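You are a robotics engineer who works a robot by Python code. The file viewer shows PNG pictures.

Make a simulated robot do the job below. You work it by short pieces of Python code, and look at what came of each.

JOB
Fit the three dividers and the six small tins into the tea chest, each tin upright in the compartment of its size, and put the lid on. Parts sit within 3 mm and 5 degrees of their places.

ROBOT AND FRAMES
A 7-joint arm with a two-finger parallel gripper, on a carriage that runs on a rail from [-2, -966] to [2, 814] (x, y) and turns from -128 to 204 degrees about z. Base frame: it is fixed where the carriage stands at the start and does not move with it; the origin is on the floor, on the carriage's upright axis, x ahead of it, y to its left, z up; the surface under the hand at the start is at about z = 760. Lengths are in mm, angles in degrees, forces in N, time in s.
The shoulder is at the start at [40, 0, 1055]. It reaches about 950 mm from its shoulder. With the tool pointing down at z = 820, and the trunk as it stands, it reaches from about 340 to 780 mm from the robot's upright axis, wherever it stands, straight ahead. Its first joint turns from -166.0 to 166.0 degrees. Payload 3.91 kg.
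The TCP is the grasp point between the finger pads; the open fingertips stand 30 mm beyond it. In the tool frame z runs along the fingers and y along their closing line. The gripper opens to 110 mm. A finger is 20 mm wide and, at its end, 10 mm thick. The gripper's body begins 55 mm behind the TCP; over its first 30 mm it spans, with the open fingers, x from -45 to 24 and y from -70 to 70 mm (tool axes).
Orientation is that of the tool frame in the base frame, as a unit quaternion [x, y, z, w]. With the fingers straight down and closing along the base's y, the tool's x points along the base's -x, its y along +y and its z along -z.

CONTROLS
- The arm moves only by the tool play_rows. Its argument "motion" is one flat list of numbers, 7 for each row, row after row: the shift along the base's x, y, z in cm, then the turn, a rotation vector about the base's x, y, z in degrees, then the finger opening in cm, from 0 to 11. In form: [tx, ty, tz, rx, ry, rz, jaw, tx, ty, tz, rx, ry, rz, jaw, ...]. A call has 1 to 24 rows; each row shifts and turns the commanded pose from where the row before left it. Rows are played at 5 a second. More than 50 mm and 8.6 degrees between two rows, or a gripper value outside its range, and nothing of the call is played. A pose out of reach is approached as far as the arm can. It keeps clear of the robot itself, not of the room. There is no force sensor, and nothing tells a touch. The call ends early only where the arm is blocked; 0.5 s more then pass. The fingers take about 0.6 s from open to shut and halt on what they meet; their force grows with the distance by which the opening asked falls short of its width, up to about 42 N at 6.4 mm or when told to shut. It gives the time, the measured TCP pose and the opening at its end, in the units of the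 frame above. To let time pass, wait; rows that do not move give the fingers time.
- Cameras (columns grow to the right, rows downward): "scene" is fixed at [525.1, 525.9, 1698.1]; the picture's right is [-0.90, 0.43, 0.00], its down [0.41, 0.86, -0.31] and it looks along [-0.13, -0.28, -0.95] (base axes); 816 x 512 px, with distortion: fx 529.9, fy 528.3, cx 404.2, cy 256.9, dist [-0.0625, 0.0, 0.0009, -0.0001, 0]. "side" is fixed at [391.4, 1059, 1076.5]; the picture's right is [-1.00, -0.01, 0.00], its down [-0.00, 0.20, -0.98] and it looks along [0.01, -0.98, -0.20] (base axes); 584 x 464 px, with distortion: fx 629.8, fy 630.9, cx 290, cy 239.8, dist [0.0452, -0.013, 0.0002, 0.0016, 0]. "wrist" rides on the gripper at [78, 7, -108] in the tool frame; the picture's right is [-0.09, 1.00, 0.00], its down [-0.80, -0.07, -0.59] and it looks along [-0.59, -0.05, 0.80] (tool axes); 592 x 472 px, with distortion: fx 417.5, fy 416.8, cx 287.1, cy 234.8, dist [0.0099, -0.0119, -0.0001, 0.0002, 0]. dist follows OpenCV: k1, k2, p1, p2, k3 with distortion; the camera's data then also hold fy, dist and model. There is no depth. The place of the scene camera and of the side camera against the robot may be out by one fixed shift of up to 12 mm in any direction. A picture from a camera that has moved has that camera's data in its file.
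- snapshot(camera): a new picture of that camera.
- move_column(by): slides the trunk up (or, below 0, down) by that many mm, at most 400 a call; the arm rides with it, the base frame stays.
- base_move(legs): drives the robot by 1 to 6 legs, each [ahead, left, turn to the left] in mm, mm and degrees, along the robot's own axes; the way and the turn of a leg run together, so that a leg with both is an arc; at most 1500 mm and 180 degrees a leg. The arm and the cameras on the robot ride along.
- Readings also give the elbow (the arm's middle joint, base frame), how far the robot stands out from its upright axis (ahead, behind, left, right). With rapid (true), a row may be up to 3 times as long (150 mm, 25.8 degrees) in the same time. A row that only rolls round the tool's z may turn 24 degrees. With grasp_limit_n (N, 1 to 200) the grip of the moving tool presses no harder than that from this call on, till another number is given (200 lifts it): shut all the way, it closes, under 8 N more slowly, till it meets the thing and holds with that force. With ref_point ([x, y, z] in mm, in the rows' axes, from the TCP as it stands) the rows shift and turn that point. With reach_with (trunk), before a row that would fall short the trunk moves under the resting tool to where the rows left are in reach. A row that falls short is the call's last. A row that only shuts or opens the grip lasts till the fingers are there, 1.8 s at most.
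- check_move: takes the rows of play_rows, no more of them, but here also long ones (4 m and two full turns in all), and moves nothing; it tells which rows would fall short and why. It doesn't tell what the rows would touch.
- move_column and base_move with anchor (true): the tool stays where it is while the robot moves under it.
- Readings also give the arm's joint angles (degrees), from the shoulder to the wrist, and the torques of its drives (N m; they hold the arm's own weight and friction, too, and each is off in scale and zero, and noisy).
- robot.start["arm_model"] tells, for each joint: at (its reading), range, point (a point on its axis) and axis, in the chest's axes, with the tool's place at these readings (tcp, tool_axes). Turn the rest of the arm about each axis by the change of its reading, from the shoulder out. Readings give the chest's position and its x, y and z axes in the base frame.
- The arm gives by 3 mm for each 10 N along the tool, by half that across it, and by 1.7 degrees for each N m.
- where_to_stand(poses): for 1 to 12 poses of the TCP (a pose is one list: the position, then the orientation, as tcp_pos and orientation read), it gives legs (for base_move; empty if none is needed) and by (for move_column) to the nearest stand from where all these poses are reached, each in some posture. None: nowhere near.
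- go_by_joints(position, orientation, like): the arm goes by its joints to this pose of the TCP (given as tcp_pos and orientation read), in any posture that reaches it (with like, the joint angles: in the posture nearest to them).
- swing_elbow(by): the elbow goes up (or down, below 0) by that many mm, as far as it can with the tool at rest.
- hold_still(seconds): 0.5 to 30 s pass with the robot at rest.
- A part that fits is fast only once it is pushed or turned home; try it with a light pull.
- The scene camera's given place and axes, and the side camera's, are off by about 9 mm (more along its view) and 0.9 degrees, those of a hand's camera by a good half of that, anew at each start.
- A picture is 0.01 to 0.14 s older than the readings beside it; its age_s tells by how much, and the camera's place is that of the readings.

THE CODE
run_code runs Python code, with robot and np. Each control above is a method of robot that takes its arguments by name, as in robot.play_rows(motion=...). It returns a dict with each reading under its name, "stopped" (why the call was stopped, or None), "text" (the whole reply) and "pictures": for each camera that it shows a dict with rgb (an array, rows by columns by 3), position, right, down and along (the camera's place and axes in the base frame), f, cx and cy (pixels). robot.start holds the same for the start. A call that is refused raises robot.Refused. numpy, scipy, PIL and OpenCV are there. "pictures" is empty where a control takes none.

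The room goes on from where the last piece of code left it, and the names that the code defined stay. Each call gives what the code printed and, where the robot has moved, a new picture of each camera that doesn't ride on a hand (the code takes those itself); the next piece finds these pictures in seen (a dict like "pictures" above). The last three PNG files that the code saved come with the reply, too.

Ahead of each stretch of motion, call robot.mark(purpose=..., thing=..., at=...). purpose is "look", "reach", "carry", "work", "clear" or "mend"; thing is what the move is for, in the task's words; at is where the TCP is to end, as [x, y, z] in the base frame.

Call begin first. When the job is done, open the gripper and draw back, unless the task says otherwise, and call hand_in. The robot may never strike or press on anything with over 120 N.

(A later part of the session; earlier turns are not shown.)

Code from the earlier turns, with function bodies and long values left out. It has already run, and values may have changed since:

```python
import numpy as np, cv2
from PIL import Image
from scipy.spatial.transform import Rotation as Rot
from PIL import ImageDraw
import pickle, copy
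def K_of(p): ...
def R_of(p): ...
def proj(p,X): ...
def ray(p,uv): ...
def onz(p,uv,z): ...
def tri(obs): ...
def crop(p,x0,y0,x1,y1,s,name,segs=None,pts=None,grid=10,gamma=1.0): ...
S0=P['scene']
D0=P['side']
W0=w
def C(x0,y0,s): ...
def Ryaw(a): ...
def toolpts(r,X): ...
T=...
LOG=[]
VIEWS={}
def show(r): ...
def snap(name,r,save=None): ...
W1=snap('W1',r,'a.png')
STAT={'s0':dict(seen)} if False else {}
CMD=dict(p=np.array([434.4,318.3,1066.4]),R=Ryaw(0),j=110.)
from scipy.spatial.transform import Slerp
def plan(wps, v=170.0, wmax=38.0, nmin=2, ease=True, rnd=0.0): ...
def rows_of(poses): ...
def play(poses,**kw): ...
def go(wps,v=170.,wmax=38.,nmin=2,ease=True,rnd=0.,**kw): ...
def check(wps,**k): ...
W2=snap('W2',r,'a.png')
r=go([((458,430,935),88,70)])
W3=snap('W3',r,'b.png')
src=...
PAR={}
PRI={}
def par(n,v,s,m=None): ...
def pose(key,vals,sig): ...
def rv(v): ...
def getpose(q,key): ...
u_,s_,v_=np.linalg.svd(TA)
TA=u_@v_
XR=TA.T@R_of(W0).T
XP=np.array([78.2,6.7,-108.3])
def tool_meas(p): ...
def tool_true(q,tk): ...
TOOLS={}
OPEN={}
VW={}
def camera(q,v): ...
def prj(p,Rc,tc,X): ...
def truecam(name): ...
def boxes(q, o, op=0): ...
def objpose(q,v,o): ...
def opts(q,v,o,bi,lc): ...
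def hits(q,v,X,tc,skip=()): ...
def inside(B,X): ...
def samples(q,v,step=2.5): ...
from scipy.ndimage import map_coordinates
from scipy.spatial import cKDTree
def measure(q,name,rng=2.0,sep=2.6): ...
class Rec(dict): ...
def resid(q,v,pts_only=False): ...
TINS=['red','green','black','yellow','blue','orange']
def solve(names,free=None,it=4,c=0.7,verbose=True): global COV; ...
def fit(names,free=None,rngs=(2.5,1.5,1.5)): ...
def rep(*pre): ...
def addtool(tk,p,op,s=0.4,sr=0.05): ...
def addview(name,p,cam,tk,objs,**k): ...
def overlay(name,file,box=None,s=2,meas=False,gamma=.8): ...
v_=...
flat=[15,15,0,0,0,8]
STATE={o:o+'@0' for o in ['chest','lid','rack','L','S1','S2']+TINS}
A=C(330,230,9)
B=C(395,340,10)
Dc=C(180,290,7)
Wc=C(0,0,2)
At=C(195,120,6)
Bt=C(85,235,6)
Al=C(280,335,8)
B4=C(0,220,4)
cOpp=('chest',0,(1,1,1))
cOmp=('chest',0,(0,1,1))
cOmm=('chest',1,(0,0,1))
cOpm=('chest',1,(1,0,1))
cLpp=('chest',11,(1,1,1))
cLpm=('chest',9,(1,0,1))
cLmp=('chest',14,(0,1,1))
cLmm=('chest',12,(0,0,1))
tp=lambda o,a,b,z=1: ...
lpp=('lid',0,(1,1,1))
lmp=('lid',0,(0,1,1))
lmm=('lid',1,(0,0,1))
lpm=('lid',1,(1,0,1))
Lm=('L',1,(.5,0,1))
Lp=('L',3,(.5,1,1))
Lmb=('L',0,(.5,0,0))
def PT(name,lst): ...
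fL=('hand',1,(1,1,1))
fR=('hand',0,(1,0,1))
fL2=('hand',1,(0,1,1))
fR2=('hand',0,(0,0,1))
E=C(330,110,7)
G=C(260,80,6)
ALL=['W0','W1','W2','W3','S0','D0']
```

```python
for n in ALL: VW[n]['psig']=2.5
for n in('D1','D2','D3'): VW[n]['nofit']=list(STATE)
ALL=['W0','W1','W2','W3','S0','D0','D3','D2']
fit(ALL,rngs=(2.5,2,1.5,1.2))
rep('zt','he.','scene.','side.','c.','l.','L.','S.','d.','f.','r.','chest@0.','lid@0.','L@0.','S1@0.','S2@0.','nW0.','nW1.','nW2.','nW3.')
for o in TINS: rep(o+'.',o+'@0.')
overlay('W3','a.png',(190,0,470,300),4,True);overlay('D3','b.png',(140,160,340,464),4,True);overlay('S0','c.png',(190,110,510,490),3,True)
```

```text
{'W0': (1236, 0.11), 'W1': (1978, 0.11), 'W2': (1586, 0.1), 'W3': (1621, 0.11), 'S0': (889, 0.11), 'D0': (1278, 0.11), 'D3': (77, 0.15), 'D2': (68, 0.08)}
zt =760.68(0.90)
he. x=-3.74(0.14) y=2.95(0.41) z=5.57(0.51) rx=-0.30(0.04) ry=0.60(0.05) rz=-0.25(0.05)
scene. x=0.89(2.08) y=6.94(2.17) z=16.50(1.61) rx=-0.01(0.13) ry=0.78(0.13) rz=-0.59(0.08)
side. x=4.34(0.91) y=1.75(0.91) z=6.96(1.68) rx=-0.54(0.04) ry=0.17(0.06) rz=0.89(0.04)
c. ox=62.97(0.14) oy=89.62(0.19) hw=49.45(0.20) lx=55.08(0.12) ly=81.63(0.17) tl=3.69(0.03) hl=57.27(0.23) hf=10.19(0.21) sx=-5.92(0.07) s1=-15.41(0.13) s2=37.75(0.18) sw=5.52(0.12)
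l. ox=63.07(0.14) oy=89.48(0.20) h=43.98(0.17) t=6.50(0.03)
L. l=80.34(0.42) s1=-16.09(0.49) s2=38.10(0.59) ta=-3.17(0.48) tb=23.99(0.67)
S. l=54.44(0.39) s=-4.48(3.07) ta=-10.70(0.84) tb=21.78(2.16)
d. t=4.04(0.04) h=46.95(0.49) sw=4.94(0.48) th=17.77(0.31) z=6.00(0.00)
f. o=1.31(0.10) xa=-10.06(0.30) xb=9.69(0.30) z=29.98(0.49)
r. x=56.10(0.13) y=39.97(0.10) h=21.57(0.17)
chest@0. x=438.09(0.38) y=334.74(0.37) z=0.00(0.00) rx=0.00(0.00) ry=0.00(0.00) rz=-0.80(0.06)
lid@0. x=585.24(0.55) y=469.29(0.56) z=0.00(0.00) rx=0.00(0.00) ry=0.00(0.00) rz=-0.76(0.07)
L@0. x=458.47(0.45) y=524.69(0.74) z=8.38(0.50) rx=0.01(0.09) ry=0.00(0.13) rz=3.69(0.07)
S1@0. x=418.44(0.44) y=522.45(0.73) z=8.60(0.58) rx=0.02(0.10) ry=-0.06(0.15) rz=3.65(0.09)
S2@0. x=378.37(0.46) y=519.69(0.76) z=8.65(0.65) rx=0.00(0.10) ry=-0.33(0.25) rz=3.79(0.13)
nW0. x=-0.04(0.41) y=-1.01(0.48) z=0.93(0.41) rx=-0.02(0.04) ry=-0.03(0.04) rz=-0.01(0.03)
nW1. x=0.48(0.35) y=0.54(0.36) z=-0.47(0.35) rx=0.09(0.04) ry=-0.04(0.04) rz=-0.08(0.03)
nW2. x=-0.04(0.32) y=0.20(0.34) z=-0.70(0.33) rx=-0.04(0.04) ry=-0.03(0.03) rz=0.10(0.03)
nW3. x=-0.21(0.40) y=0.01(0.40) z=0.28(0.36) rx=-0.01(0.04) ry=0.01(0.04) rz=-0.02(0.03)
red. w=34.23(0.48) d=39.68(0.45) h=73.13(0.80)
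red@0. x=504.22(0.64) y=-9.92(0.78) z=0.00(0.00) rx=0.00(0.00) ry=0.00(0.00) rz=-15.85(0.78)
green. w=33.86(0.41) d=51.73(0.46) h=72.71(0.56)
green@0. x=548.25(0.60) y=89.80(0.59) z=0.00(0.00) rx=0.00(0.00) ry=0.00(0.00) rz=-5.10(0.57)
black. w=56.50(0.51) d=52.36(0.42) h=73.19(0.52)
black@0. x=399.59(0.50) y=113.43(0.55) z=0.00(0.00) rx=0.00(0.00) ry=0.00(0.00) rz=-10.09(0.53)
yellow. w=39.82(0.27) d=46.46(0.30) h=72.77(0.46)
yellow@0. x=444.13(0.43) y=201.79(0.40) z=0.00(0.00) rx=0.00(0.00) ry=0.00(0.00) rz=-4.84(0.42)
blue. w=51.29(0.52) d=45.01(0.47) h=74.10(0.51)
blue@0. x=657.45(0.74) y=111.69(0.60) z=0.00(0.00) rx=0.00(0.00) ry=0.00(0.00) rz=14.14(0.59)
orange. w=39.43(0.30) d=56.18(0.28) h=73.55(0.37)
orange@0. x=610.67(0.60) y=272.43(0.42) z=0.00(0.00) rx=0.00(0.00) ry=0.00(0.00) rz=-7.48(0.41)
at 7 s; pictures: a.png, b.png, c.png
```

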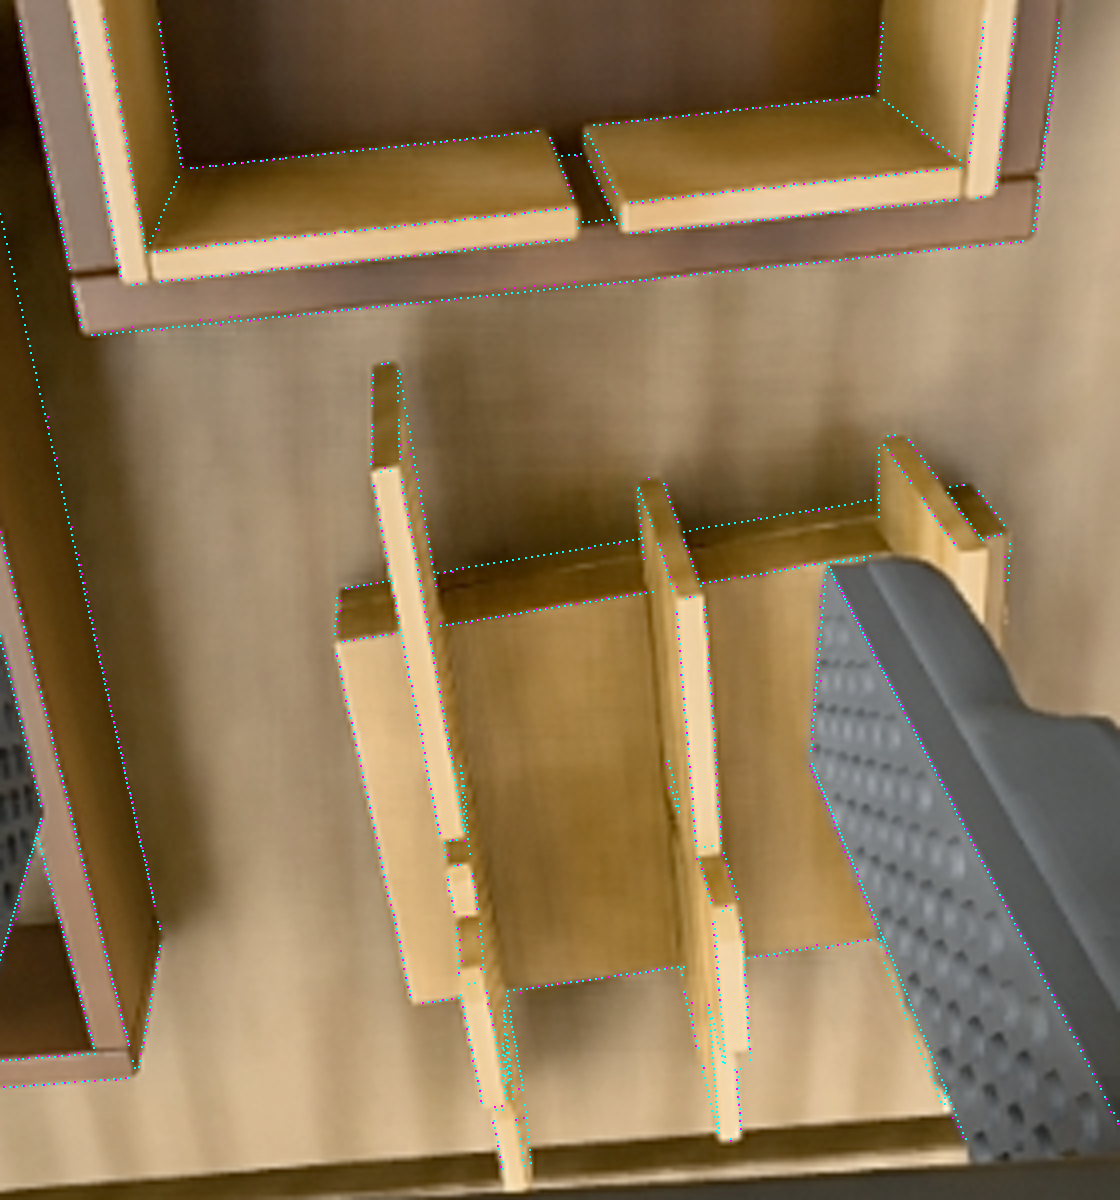

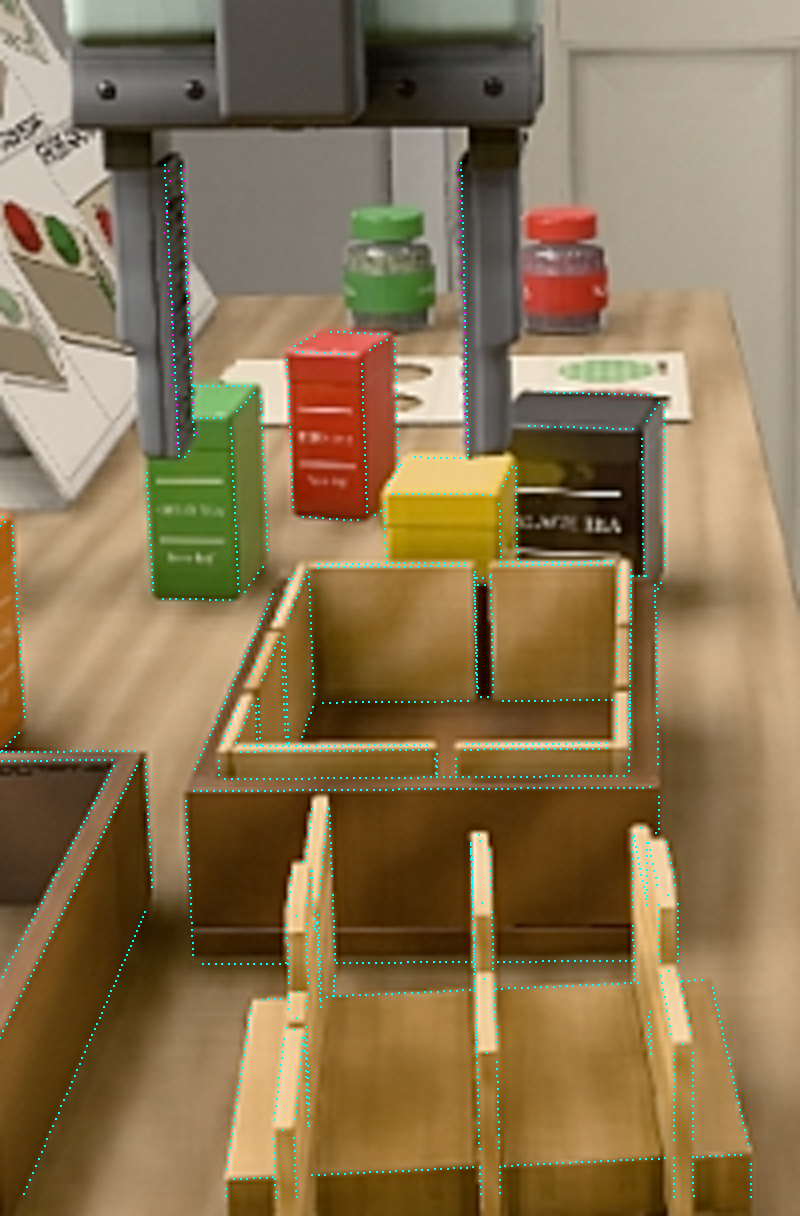

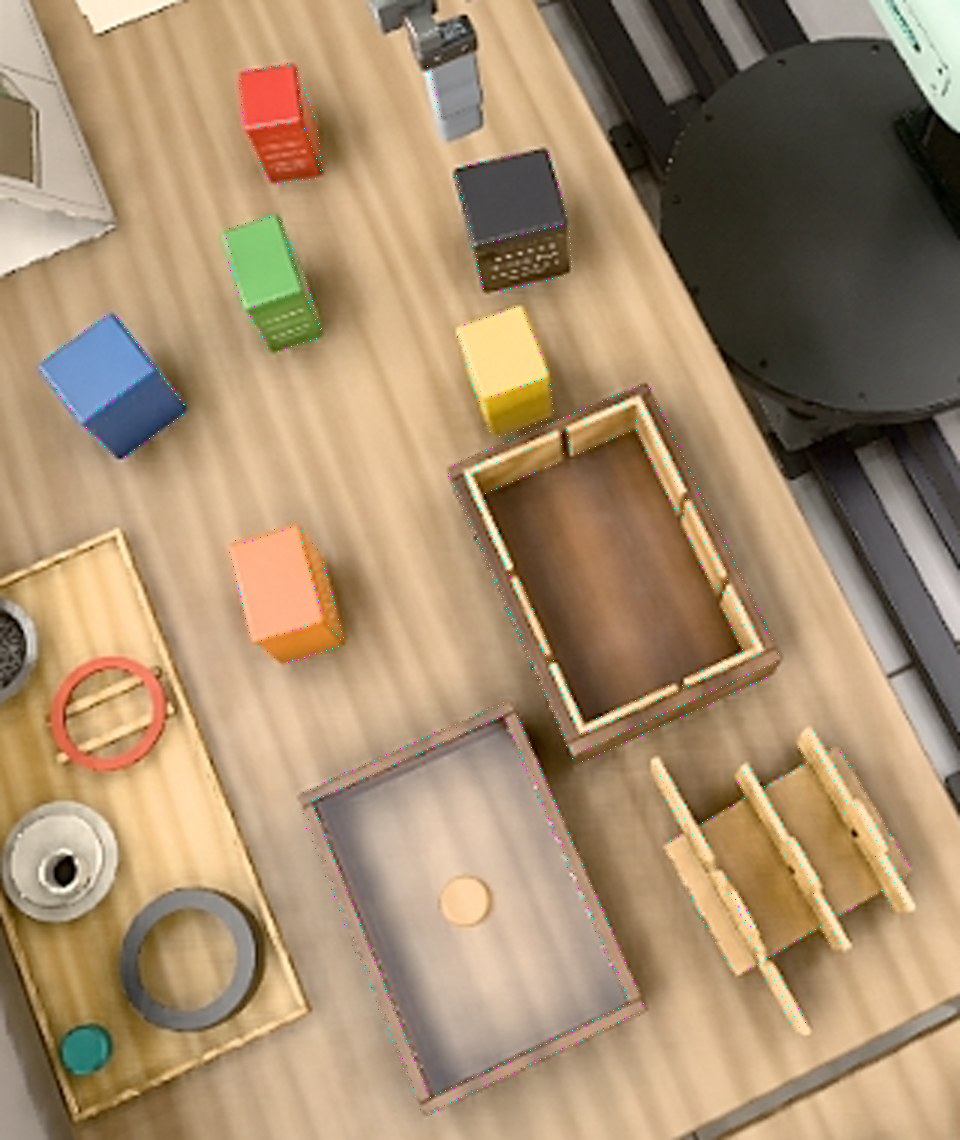

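```python
src2=r'''
def still(r,name,save=None,box=None,s=2,side=True,free=None,rngs=(3,2,1.3),scene=False):
    p=robot.snapshot(camera='wrist')['pictures']['wrist'];VIEWS[name]=dict(p=p,r={k:v for k,v in r.items() if k!='pictures'},cmd=copy.deepcopy(CMD))
    addtool(name,p,r['opening'],s=.5);addview(name,p,'wrist',name,STATE);ns=[name]
    if side:
        addview('D'+name,robot.snapshot(camera='side')['pictures']['side'],'side',name,STATE);ns.append('D'+name)
    if scene:
        addview('S'+name,robot.snapshot(camera='scene')['pictures']['scene'],'scene',name,STATE)
    fit([name],free=['n'+name+'.']+list(free or []),rngs=rngs)
    toolrep(name)
    if save: overlay(name,save,box,s)
    return p
def toolrep(name):
    c=VIEWS[name]['cmd'];Rm,tm=TOOLS[name];R,t=tool_true(PAR,name)
    f=lambda R:np.degrees((Rot.from_matrix(R)*c['R'].inv()).as_rotvec())
    print(name,'meas-cmd',tm-c['p'],f(Rm),'fit-cmd',t-c['p'],f(R),'chest',VIEWS[name]['r']['chest position'])
def W_(key,loc):
    R,t=getpose(PAR,key);return R@np.array(loc,float)+t+[0,0,PAR['zt']]
'''
exec(src2)
for n,c in (('W2',LOG[0][0]),('W3',LOG[1][0])): VIEWS[n]['cmd']=c;toolrep(n)
g=W_('L@0',[0,10.5,PAR['d.h']]);print(g)
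robot.mark(purpose='reach',thing='long divider',at=[float(g[0]),float(g[1]),840])
r=go([((g[0],g[1]-10,890),93.7,26),((g[0],g[1],876),93.7,22)],v=140,rnd=15)
still(r,'W4','a.png')
```

```text
W2 meas-cmd [0.66 0.23 0.55] [ 0.28 -0.07  0.11] fit-cmd [ 0.62  0.42 -0.15] [ 0.23 -0.1   0.21] chest [-0.1, 209.8, 1055.1]
W3 meas-cmd [ 1.71  2.03 -0.7 ] [-0.17 -0.2   0.21] fit-cmd [ 1.5   2.05 -0.42] [-0.18 -0.19  0.19] chest [-0.1, 209.7, 1055.1]
[457.8  535.16 816.01]
t 8.8 tcp [458.2, 536.7, 875.4] err [ 0.4   1.54 -0.6 ] rot err [-0.08  0.08  0.11] open 22.0 q [-20.0, 41.3, 24.2, 100.4, -23.2, 43.4, -37.7] tq [-0.71, -22.65, 2.66, -5.48, 0.06, -0.05, -0.1]
{'W4': (966, 0.24)}
W4 meas-cmd [ 0.06  1.12 -1.31] [-0.15  0.01  0.11] fit-cmd [ 1.56  1.81 -0.98] [-0.1   0.03  0.27] chest [-0.1, 209.7, 1055.1]
at 9 s; pictures: scene, side, a.png
```

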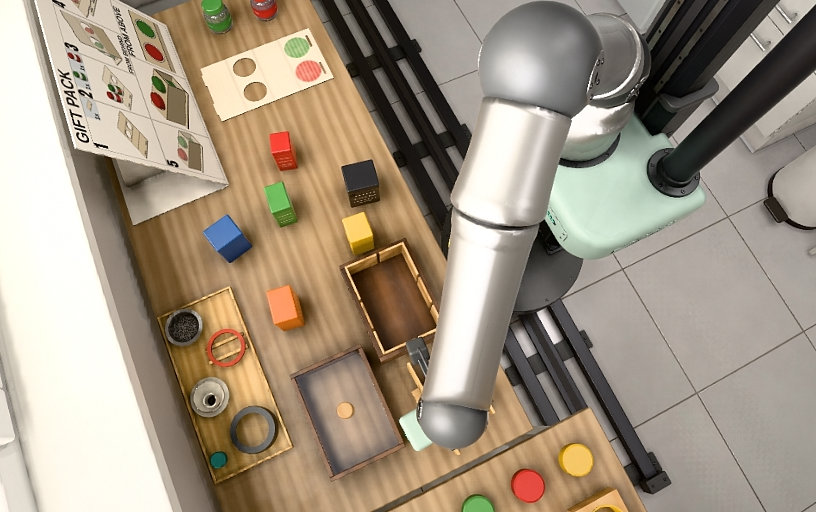

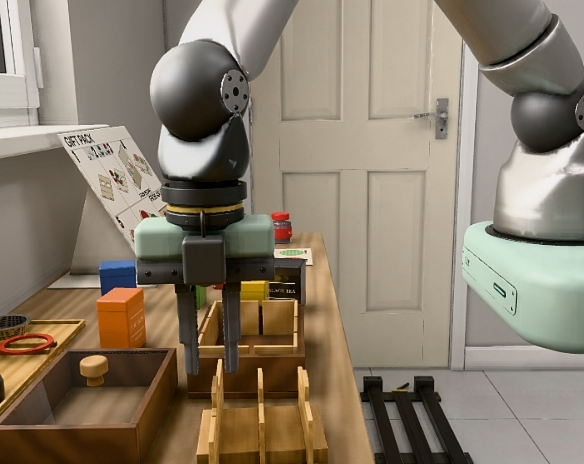

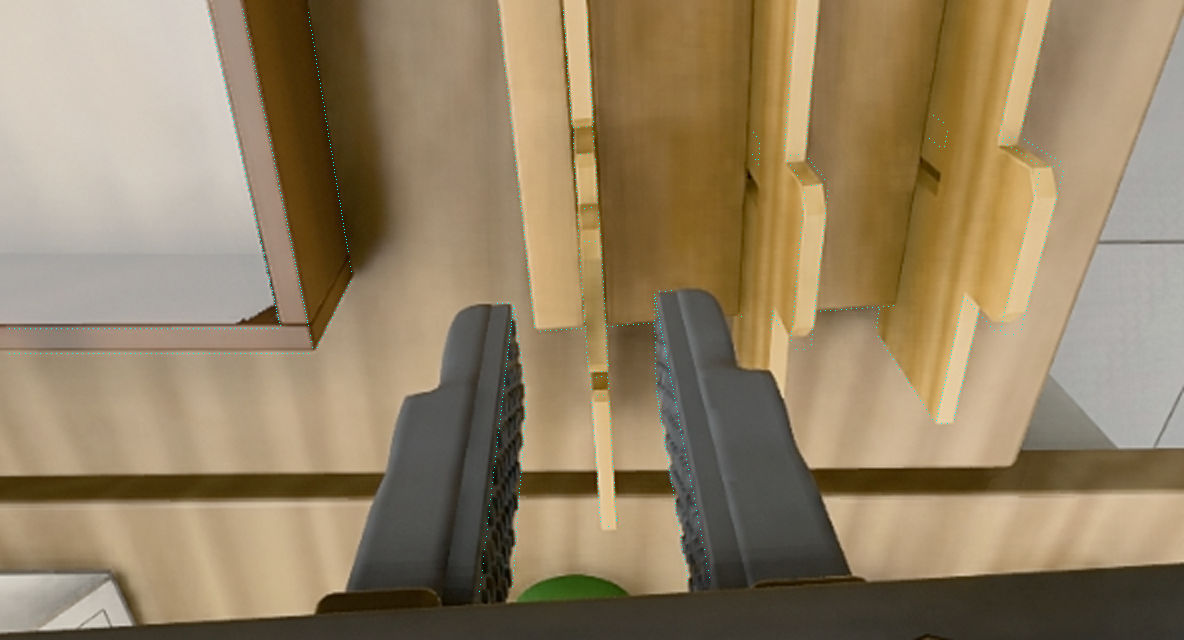

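```python
crop(VW['W4']['p'],360,50,550,220,6,'a.png')
p4=truecam('W4')
def onplane(p,uv,key,xl):
    R,t=getpose(PAR,key);t=t+[0,0,PAR['zt']];d=ray(p,uv)@R;a=(p['position']-t)@R
    return a+d*((xl-a[0])/d[:,0])[:,None]
print(onplane(p4,[(460.5,79),(469.5,88),(468.5,97),(459.5,86)],'S2@0',2))
par('S.s',6,2);par('S.ta',-10,2);par('S.tb',22,2);par('L.ta',-5,2);par('L.tb',27,2)
_boxes=boxes
def boxes(q,o,op=0):
    B=_boxes(q,o,op)
    if o in('L','S1','S2'):
        t=B[-1].copy();c=4.;top=t.copy();top[2]+=c;top[3]-=c;top[4]=t[5]-c;B[-1,5]-=c;B=np.vstack([B,top])
    return B
for n in ('W3',): VW[n]['pts']=[x for x in VW[n]['pts'] if not(x[1] in(3,4) and x[0] in('L','S1') and x[2][2]==1)]
VW['DW4']['nofit']=list(STATE)
ALL=['W0','W1','W2','W3','W4','S0','D0','D3','D2','DW4']
fit(ALL,rngs=(3,2.5,2,1.5,1.2))
def repall():
    rep('zt','he.','scene.','side.','c.','l.','L.','S.','d.','f.','r.','chest@0.','lid@0.','L@0.','S1@0.','S2@0.',*['n'+n+'.' for n in ALL if n[0]=='W'])
repall();toolrep('W4')
overlay('W4','b.png',(240,0,550,280),4,True)
```

```text
[[ 2.    3.23 12.  ]
 [ 2.    3.73 23.79]
 [ 2.    7.52 24.49]
 [ 2.    6.39 12.22]]
{'W0': (1237, 0.1), 'W1': (1969, 0.1), 'W2': (1583, 0.1), 'W3': (1620, 0.11), 'W4': (1180, 0.12), 'S0': (876, 0.11), 'D0': (1259, 0.12), 'D3': (73, 0.19), 'D2': (71, 0.04), 'DW4': (12, 0.05)}
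zt =761.44(0.76)
he. x=-3.68(0.11) y=3.13(0.39) z=5.06(0.46) rx=-0.26(0.04) ry=0.57(0.04) rz=-0.29(0.04)
scene. x=2.11(2.36) y=6.05(2.31) z=17.71(1.26) rx=-0.01(0.14) ry=0.72(0.15) rz=-0.58(0.07)
side. x=4.52(0.72) y=0.63(0.82) z=8.78(1.22) rx=-0.55(0.04) ry=0.18(0.06) rz=0.83(0.04)
c. ox=62.83(0.11) oy=89.45(0.14) hw=49.66(0.19) lx=54.96(0.10) ly=81.48(0.13) tl=3.68(0.03) hl=57.44(0.21) hf=10.40(0.21) sx=-5.91(0.07) s1=-15.40(0.13) s2=37.66(0.17) sw=5.51(0.11)
l. ox=62.95(0.11) oy=89.29(0.15) h=44.08(0.15) t=6.51(0.03)
L. l=80.71(0.40) s1=-15.88(0.40) s2=36.87(0.43) ta=-3.75(0.40) tb=26.41(0.43)
S. l=54.48(0.16) s=5.81(0.22) ta=-8.86(0.17) tb=21.15(0.23)
d. t=3.93(0.02) h=46.95(0.41) sw=4.87(0.18) th=18.03(0.11) z=6.00(0.00)
f. o=1.51(0.05) xa=-10.13(0.28) xb=9.65(0.28) z=29.99(0.49)
r. x=55.95(0.10) y=39.85(0.08) h=21.82(0.17)
chest@0. x=437.52(0.31) y=334.08(0.32) z=0.00(0.00) rx=0.00(0.00) ry=0.00(0.00) rz=-0.80(0.05)
lid@0. x=584.40(0.40) y=468.35(0.43) z=0.00(0.00) rx=0.00(0.00) ry=0.00(0.00) rz=-0.78(0.06)
L@0. x=457.88(0.33) y=524.08(0.60) z=8.52(0.44) rx=-0.01(0.09) ry=-0.03(0.10) rz=3.64(0.06)
S1@0. x=417.94(0.33) y=521.44(0.49) z=8.86(0.47) rx=0.02(0.09) ry=-0.07(0.12) rz=3.65(0.08)
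S2@0. x=377.81(0.35) y=519.04(0.48) z=8.13(0.48) rx=-0.04(0.09) ry=-0.24(0.17) rz=3.72(0.08)
nW0. x=-0.09(0.39) y=-1.11(0.45) z=0.95(0.40) rx=-0.02(0.04) ry=-0.03(0.04) rz=-0.03(0.03)
nW1. x=0.42(0.34) y=0.09(0.33) z=-0.63(0.32) rx=0.10(0.04) ry=-0.04(0.04) rz=-0.11(0.03)
nW2. x=-0.42(0.28) y=-0.01(0.30) z=-0.80(0.29) rx=-0.04(0.04) ry=-0.02(0.03) rz=0.07(0.03)
nW3. x=-0.82(0.30) y=-0.38(0.29) z=0.23(0.28) rx=-0.01(0.04) ry=0.03(0.03) rz=-0.05(0.03)
nW4. x=0.78(0.33) y=0.81(0.36) z=0.19(0.32) rx=-0.00(0.05) ry=-0.07(0.04) rz=0.13(0.03)
W4 meas-cmd [ 0.06  1.12 -1.31] [-0.15  0.01  0.11] fit-cmd [ 0.84  1.93 -1.12] [-0.16 -0.06  0.24] chest [-0.1, 209.7, 1055.1]
at 9 s; pictures: a.png, b.png
```

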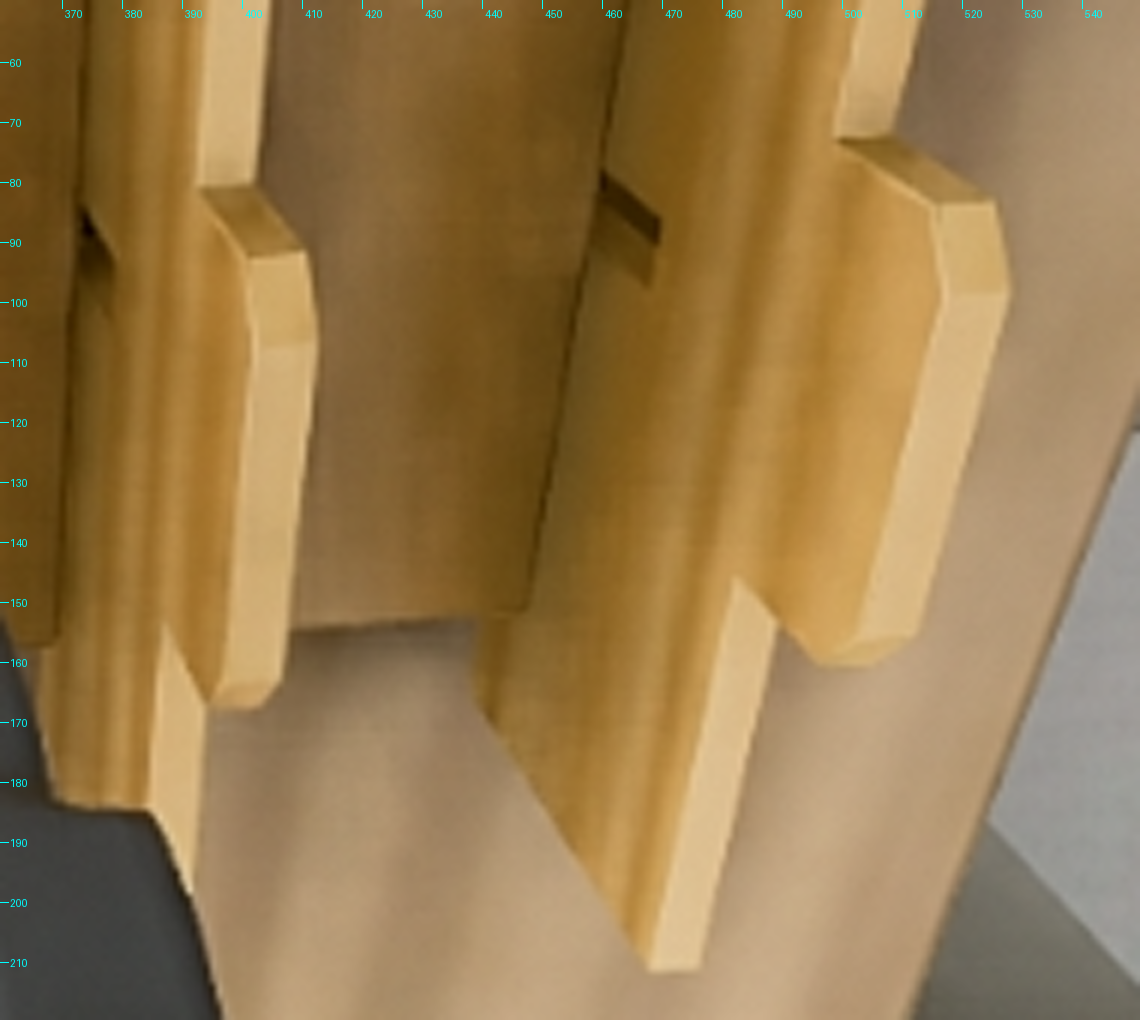

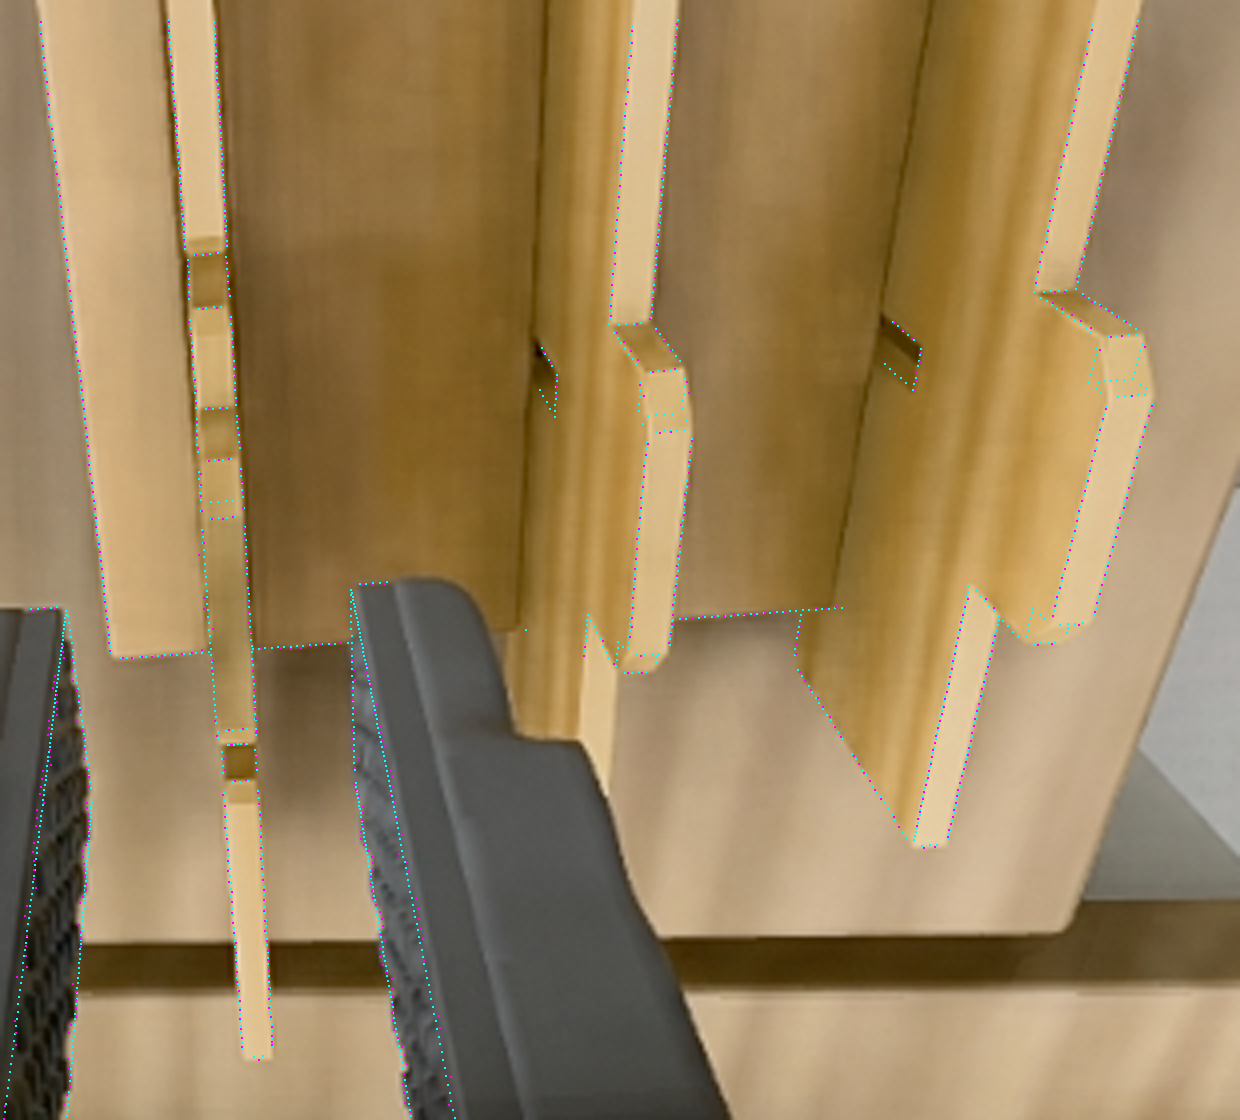

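```python
src3=r'''
def err_of(name):
    c=VIEWS[name]['cmd'];R,t=tool_true(PAR,name)
    return t-c['p'],Rot.from_matrix(R)*c['R'].inv()
def grip(j=0,n=1,**kw):
    return play([(CMD['p'].copy(),CMD['R'],j)]*n,**kw)
def eul(R): 
    a=Rot.from_matrix(R).as_euler('ZYX',degrees=True);R2=rv([0,0,a[0]]).T@R;b=np.degrees(Rot.from_matrix(R2).as_rotvec());return [b[0],b[1],a[0]]
def take(o,name,key,sig):
    # object o passes into the hand as it stands in view name
    R,t=objpose(PAR,VW[name],o);Rt,tt=tool_true(PAR,name);F=np.diag([-1.,1,-1]);G=Rt@F
    pose(key,list(G.T@(t-tt))+eul(G.T@R),sig);STATE[o]=key
def put(o,name,key,sig):
    R,t=objpose(PAR,VW[name],o);pose(key,list(t-[0,0,PAR['zt']])+eul(R),sig);STATE[o]=key
def inchest(name,o):
    R,t=objpose(PAR,VW[name],o);Rc,tc=objpose(PAR,VW[name],'chest');return Rc.T@R,Rc.T@(t-tc)
'''
exec(src3)
e,eR=err_of('W4');g=W_('L@0',[0,10.5,PAR['d.h']]);print(g,e)
tgt=np.array([g[0],g[1],g[2]+24])-e*[.7,.7,1]
r=go([(tgt,93.64-.2,16)],v=70)
r=grip(0)
still(r,'W5','a.png',(200,0,400,310),4)
```

```text
[457.19 534.57 816.91] [ 0.84  1.93 -1.12]
t 10.7 tcp [457.6, 533.1, 841.3] err [ 1.   -0.12 -0.73] rot err [-0.08  0.08  0.12] open 16.3 q [-21.2, 44.5, 22.4, 101.0, -24.8, 39.6, -36.3] tq [-0.19, -21.94, 3.17, -5.54, 0.08, 0.06, -0.23]
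t 11.3 tcp [457.4, 533.1, 841.3] err [ 0.8  -0.12 -0.73] rot err [-0.17  0.16  0.12] open 2.9 q [-21.2, 44.5, 22.4, 101.0, -24.8, 39.6, -36.3] tq [-0.48, -21.88, 3.11, -5.34, 0.02, 0.05, -0.16]
{'W5': (1096, 0.21)}
W5 meas-cmd [ 0.99  1.18 -0.25] [-0.09 -0.04  0.05] fit-cmd [ 1.09  1.28 -1.4 ] [-0.08 -0.15 -0.04] chest [-0.1, 209.7, 1055.1]
at 11 s; pictures: scene, side, a.png
```

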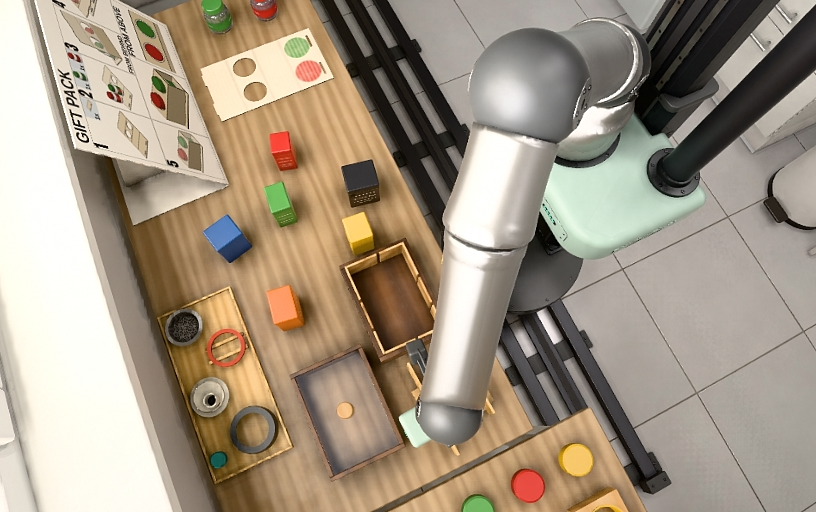

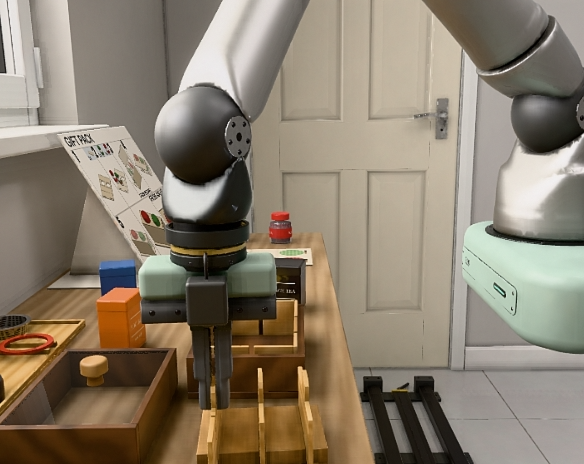

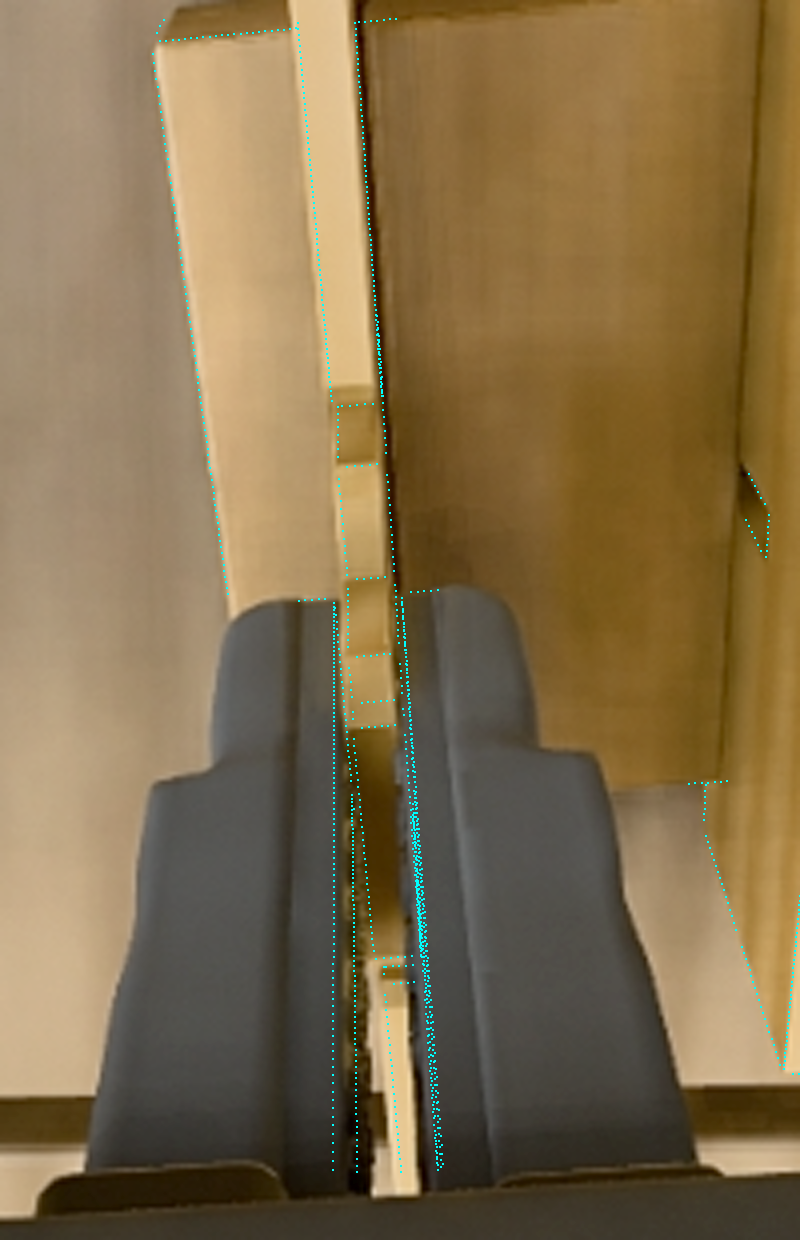

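```python
VW['W5']['nofit']=['L'];VW['DW5']['nofit']=list(STATE)
ALL+=['W5']
fit(ALL,rngs=(2,1.3));toolrep('W5')
take('L','W5','L@h',[.3,.7,.3,.15,.5,.5]);rep('L@h.')
for k,v_ in (('y',0),('ry',0),('rz',-90)): PAR['L@h.'+k]=v_;PRI['L@h.'+k]=(v_,.4)
src4=r'''
def tool_for(o,Rl,tl):
    # tool pose that puts held object o at pose (Rl,tl) in the chest's frame
    Rc,tc=getpose(PAR,STATE['chest']);tc=tc+[0,0,PAR['zt']];Ro=Rc@Rl;to=Rc@np.array(tl,float)+tc
    Rh,th=getpose(PAR,STATE[o]);G=Ro@Rh.T;F=np.diag([-1.,1,-1])
    return to-G@th,Rot.from_matrix(G@F)
def ends(name,o):
    R,t=inchest(name,o);l=PAR['L.l' if o=='L' else 'S.l']
    print(name,o,'in chest',t,np.array(eul(R)),'bottom ends',R@[0,-l,0]+t,R@[0,l,0]+t,'top mid',R@[0,0,47]+t)
'''
exec(src4)
tp_,tR=tool_for('L',np.eye(3),[PAR['c.sx'],0,PAR['c.hl']+7]);print(tp_,tR.as_euler('ZYX',degrees=True))
robot.mark(purpose='carry',thing='long divider',at=[float(tp_[0]),float(tp_[1]),842])
p0=CMD['p'].copy()
poses=plan([(p0+[0,0,25],CMD['R'],0),(p0+[0,-5,72],CMD['R'],0),(tp_+[0,8,18],tR,0),(tp_+[0,0,1],tR,0)],v=130,rnd=14)
print(np.array([p[0] for p in poses]))
r=play(poses)
still(r,'W6','a.png',free=['L@h.']);ends('W6','L');rep('L@h.')
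overlay('DW6','b.png',(170,220,340,420),5)
```

```text
{'W0': (1250, 0.11), 'W1': (1973, 0.11), 'W2': (1586, 0.1), 'W3': (1637, 0.11), 'W4': (1184, 0.13), 'S0': (882, 0.11), 'D0': (1254, 0.13), 'D3': (77, 0.22), 'D2': (74, 0.04), 'DW4': (13, 0.09), 'W5': (1010, 0.17)}
W5 meas-cmd [ 0.99  1.18 -0.25] [-0.09 -0.04  0.05] fit-cmd [ 1.05  1.12 -1.06] [-0.09 -0.09  0.01] chest [-0.1, 209.7, 1055.1]
L@h. x=-10.21(0.00) y=0.59(0.00) z=-70.64(0.00) rx=0.10(0.00) ry=0.05(0.00) rz=-89.78(0.00)
[431.75 344.51 896.79] [ -90.78   -0.1  -180.  ]
[[456.6  533.22 848.09]
 [456.6  532.88 865.81]
 [456.6  530.74 890.3 ]
 [456.02 524.46 910.7 ]
 [453.04 503.04 914.14]
 [449.59 478.64 914.24]
 [446.14 454.24 914.35]
 [442.69 429.84 914.46]
 [439.23 405.43 914.56]
 [435.78 381.03 914.67]
 [432.61 357.8  913.03]
 [431.75 346.93 902.93]
 [431.75 344.51 897.79]]
t 14.4 tcp [431.2, 344.4, 896.8] err [-0.55 -0.11 -0.99] rot err [0.02 0.08 0.29] open 2.9 q [1.7, 26.2, 24.4, 123.5, -19.3, 33.9, -52.8] tq [-0.98, -15.72, 1.62, -5.21, -0.04, 0.01, -0.09]
{'W6': (1368, 0.2)}
W6 meas-cmd [-0.63  0.05 -0.19] [ 0.01 -0.2   0.24] fit-cmd [-0.38  1.03 -0.78] [-0.05 -0.19  0.25] chest [-0.2, 209.7, 1055.1]
W6 L in chest [-5.87  0.72 64.64] [ 0.04 -0.42  0.16] bottom ends [ -5.64 -79.99  64.58] [-6.09 81.42 64.7 ] top mid [ -6.21   0.68 111.64]
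L@h. x=-10.46(0.21) y=-0.16(0.03) z=-70.81(0.27) rx=0.19(0.14) ry=-0.23(0.05) rz=-90.09(0.03)
at 14 s; pictures: scene, side, a.png, b.png
```

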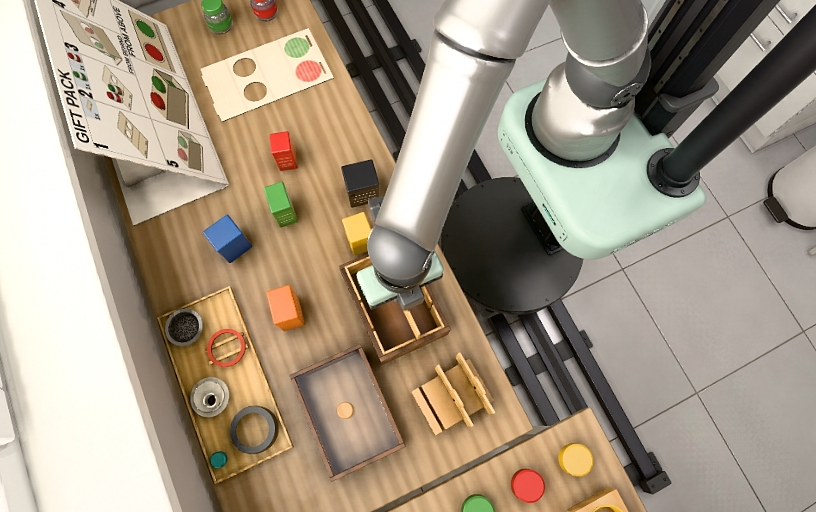

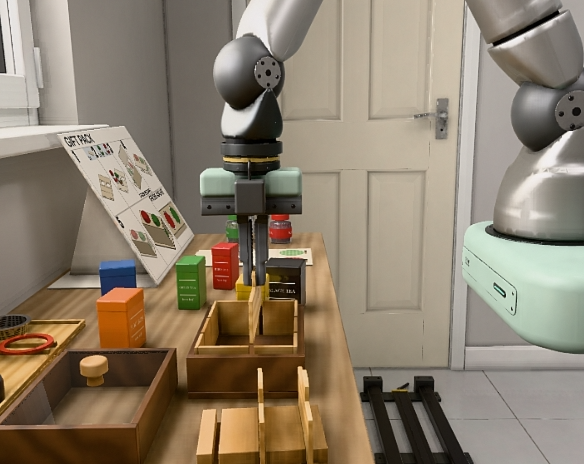

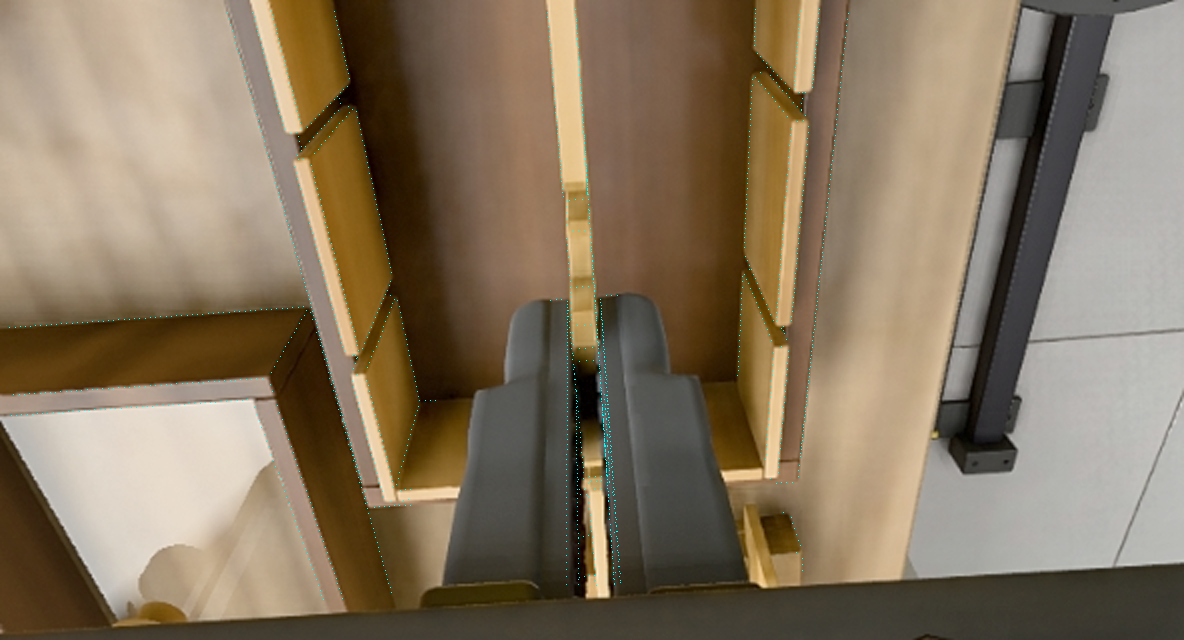

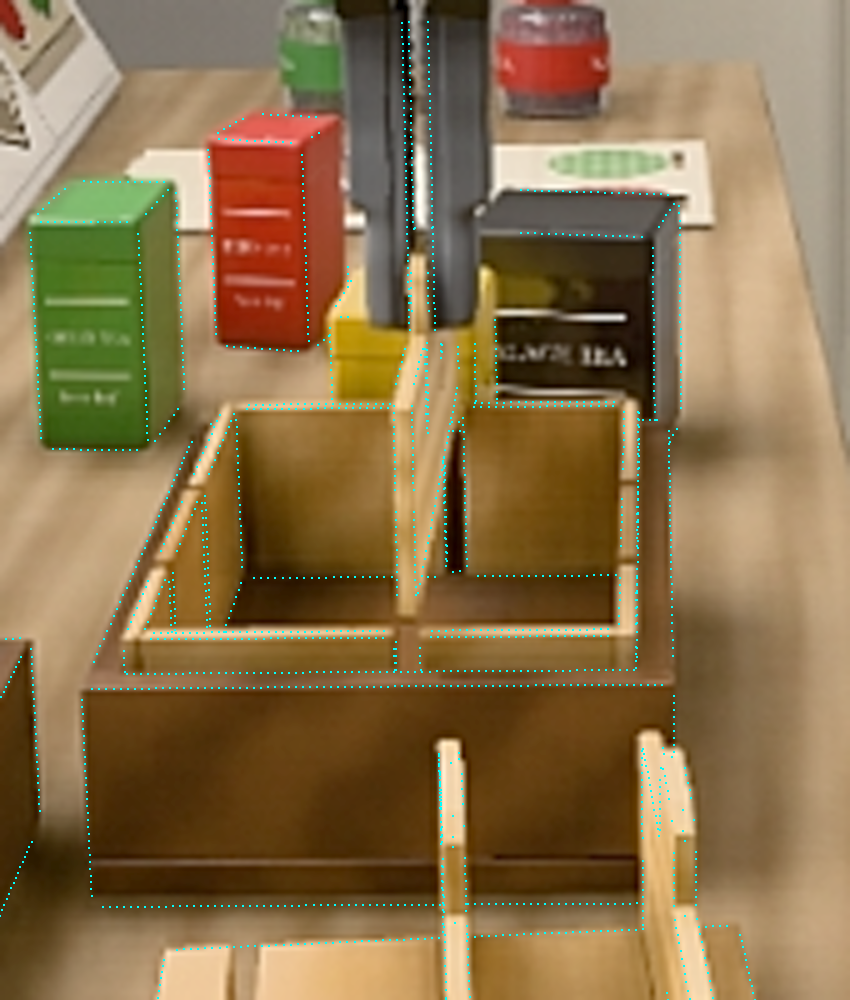

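```python
VW['DW6']['nofit']=[o for o in STATE if o not in('L','chest')]
ALL+=['W6','DW6']
fit(ALL,rngs=(2,1.3));toolrep('W6');ends('W6','L');rep('c.','L.','L@h.','chest@0.','he.','zt')
src5=r'''
def corr(name,o,Rl,tl,tilt=False):
    # command that brings the held part to (Rl,tl), from the error seen in view name
    p,R=tool_for(o,Rl,tl);e,eR=err_of(name)
    if not tilt:
        # keep the tool's tilt; place the part's bottom middle, turn about z only
        Ro,to=objpose(PAR,VW[name],o);Rc,tc=objpose(PAR,VW[name],'chest');Rt,tt=tool_true(PAR,name)
        dz=eul(Rc@Rl)[2]-eul(Ro)[2];dz=(dz+180)%360-180;D=rv([0,0,dz]);c=VIEWS[name]['cmd']
        p=Rc@np.array(tl,float)+tc-D@(to-tt);return p-e,Rot.from_matrix(D)*c['R']
    return p-e,eR.inv()*R
'''
exec(src5)
p_,R_=corr('W6','L',np.eye(3),[PAR['c.sx'],0,PAR['c.hl']+3]);print(p_-CMD['p'],np.degrees((R_*CMD['R'].inv()).as_rotvec()))
r=play([(p_,R_,0),(p_-[0,0,3.5],R_,0),(p_-[0,0,7],R_,0)])
still(r,'W7','a.png',free=['L@h.']);ends('W7','L');rep('L@h.')
overlay('DW7','b.png',(200,250,310,380),8)
```

```text
{'W0': (1254, 0.1), 'W1': (1971, 0.11), 'W2': (1588, 0.1), 'W3': (1630, 0.11), 'W4': (1180, 0.13), 'S0': (881, 0.11), 'D0': (1236, 0.12), 'D3': (78, 0.2), 'D2': (71, 0.05), 'DW4': (13, 0.33), 'W5': (1009, 0.16), 'W6': (1355, 0.16), 'DW6': (296, 0.16)}
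W6 meas-cmd [-0.63  0.05 -0.19] [ 0.01 -0.2   0.24] fit-cmd [-0.41  0.8  -0.57] [-0.04 -0.17  0.25] chest [-0.2, 209.7, 1055.1]
W6 L in chest [-5.85  0.75 64.45] [ 0.01 -0.4   0.15] bottom ends [ -5.64 -80.15  64.43] [-6.06 81.64 64.46] top mid [ -6.17   0.74 111.44]
c. ox=62.92(0.09) oy=89.43(0.12) hw=49.56(0.16) lx=54.84(0.08) ly=81.35(0.11) tl=3.62(0.02) hl=57.70(0.18) hf=10.44(0.18) sx=-5.88(0.07) s1=-15.42(0.08) s2=37.63(0.12) sw=5.55(0.07)
L. l=80.90(0.24) s1=-16.19(0.24) s2=36.78(0.43) ta=-4.04(0.22) tb=26.03(0.26)
L@h. x=-10.31(0.25) y=-0.16(0.05) z=-70.77(0.28) rx=0.14(0.14) ry=-0.23(0.06) rz=-90.09(0.05)
chest@0. x=437.45(0.24) y=334.00(0.27) z=0.00(0.00) rx=0.00(0.00) ry=0.00(0.00) rz=-0.77(0.05)
he. x=-3.70(0.10) y=3.50(0.31) z=5.17(0.40) rx=-0.21(0.03) ry=0.58(0.04) rz=-0.30(0.04)
zt =762.03(0.59)
[-0.01 -0.75 -3.75] [ 0.    0.   -0.15]
t 16.1 tcp [431.9, 343.1, 886.1] err [ 0.16 -0.66 -0.94] rot err [-0.06  0.16 -0.04] open 2.9 q [1.1, 27.5, 23.5, 123.6, -20.2, 32.5, -51.9] tq [-0.28, -16.78, 2.03, -5.52, 0.04, -0.12, -0.12]
{'W7': (1463, 0.14)}
W7 meas-cmd [-0.85  0.43  1.3 ] [ 0.05 -0.05 -0.02] fit-cmd [ 0.07  0.6  -0.52] [-0.04 -0.09 -0.01] chest [-0.1, 209.7, 1055.1]
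W7 L in chest [-5.52 -0.21 53.79] [ 0.03 -0.33 -0.23] bottom ends [ -5.84 -81.11  53.74] [-5.19 80.68 53.84] top mid [ -5.79  -0.24 100.79]
L@h. x=-10.32(0.18) y=-0.19(0.04) z=-70.73(0.26) rx=0.17(0.13) ry=-0.24(0.05) rz=-90.06(0.04)
at 16 s; pictures: scene, side, a.png, b.png
```

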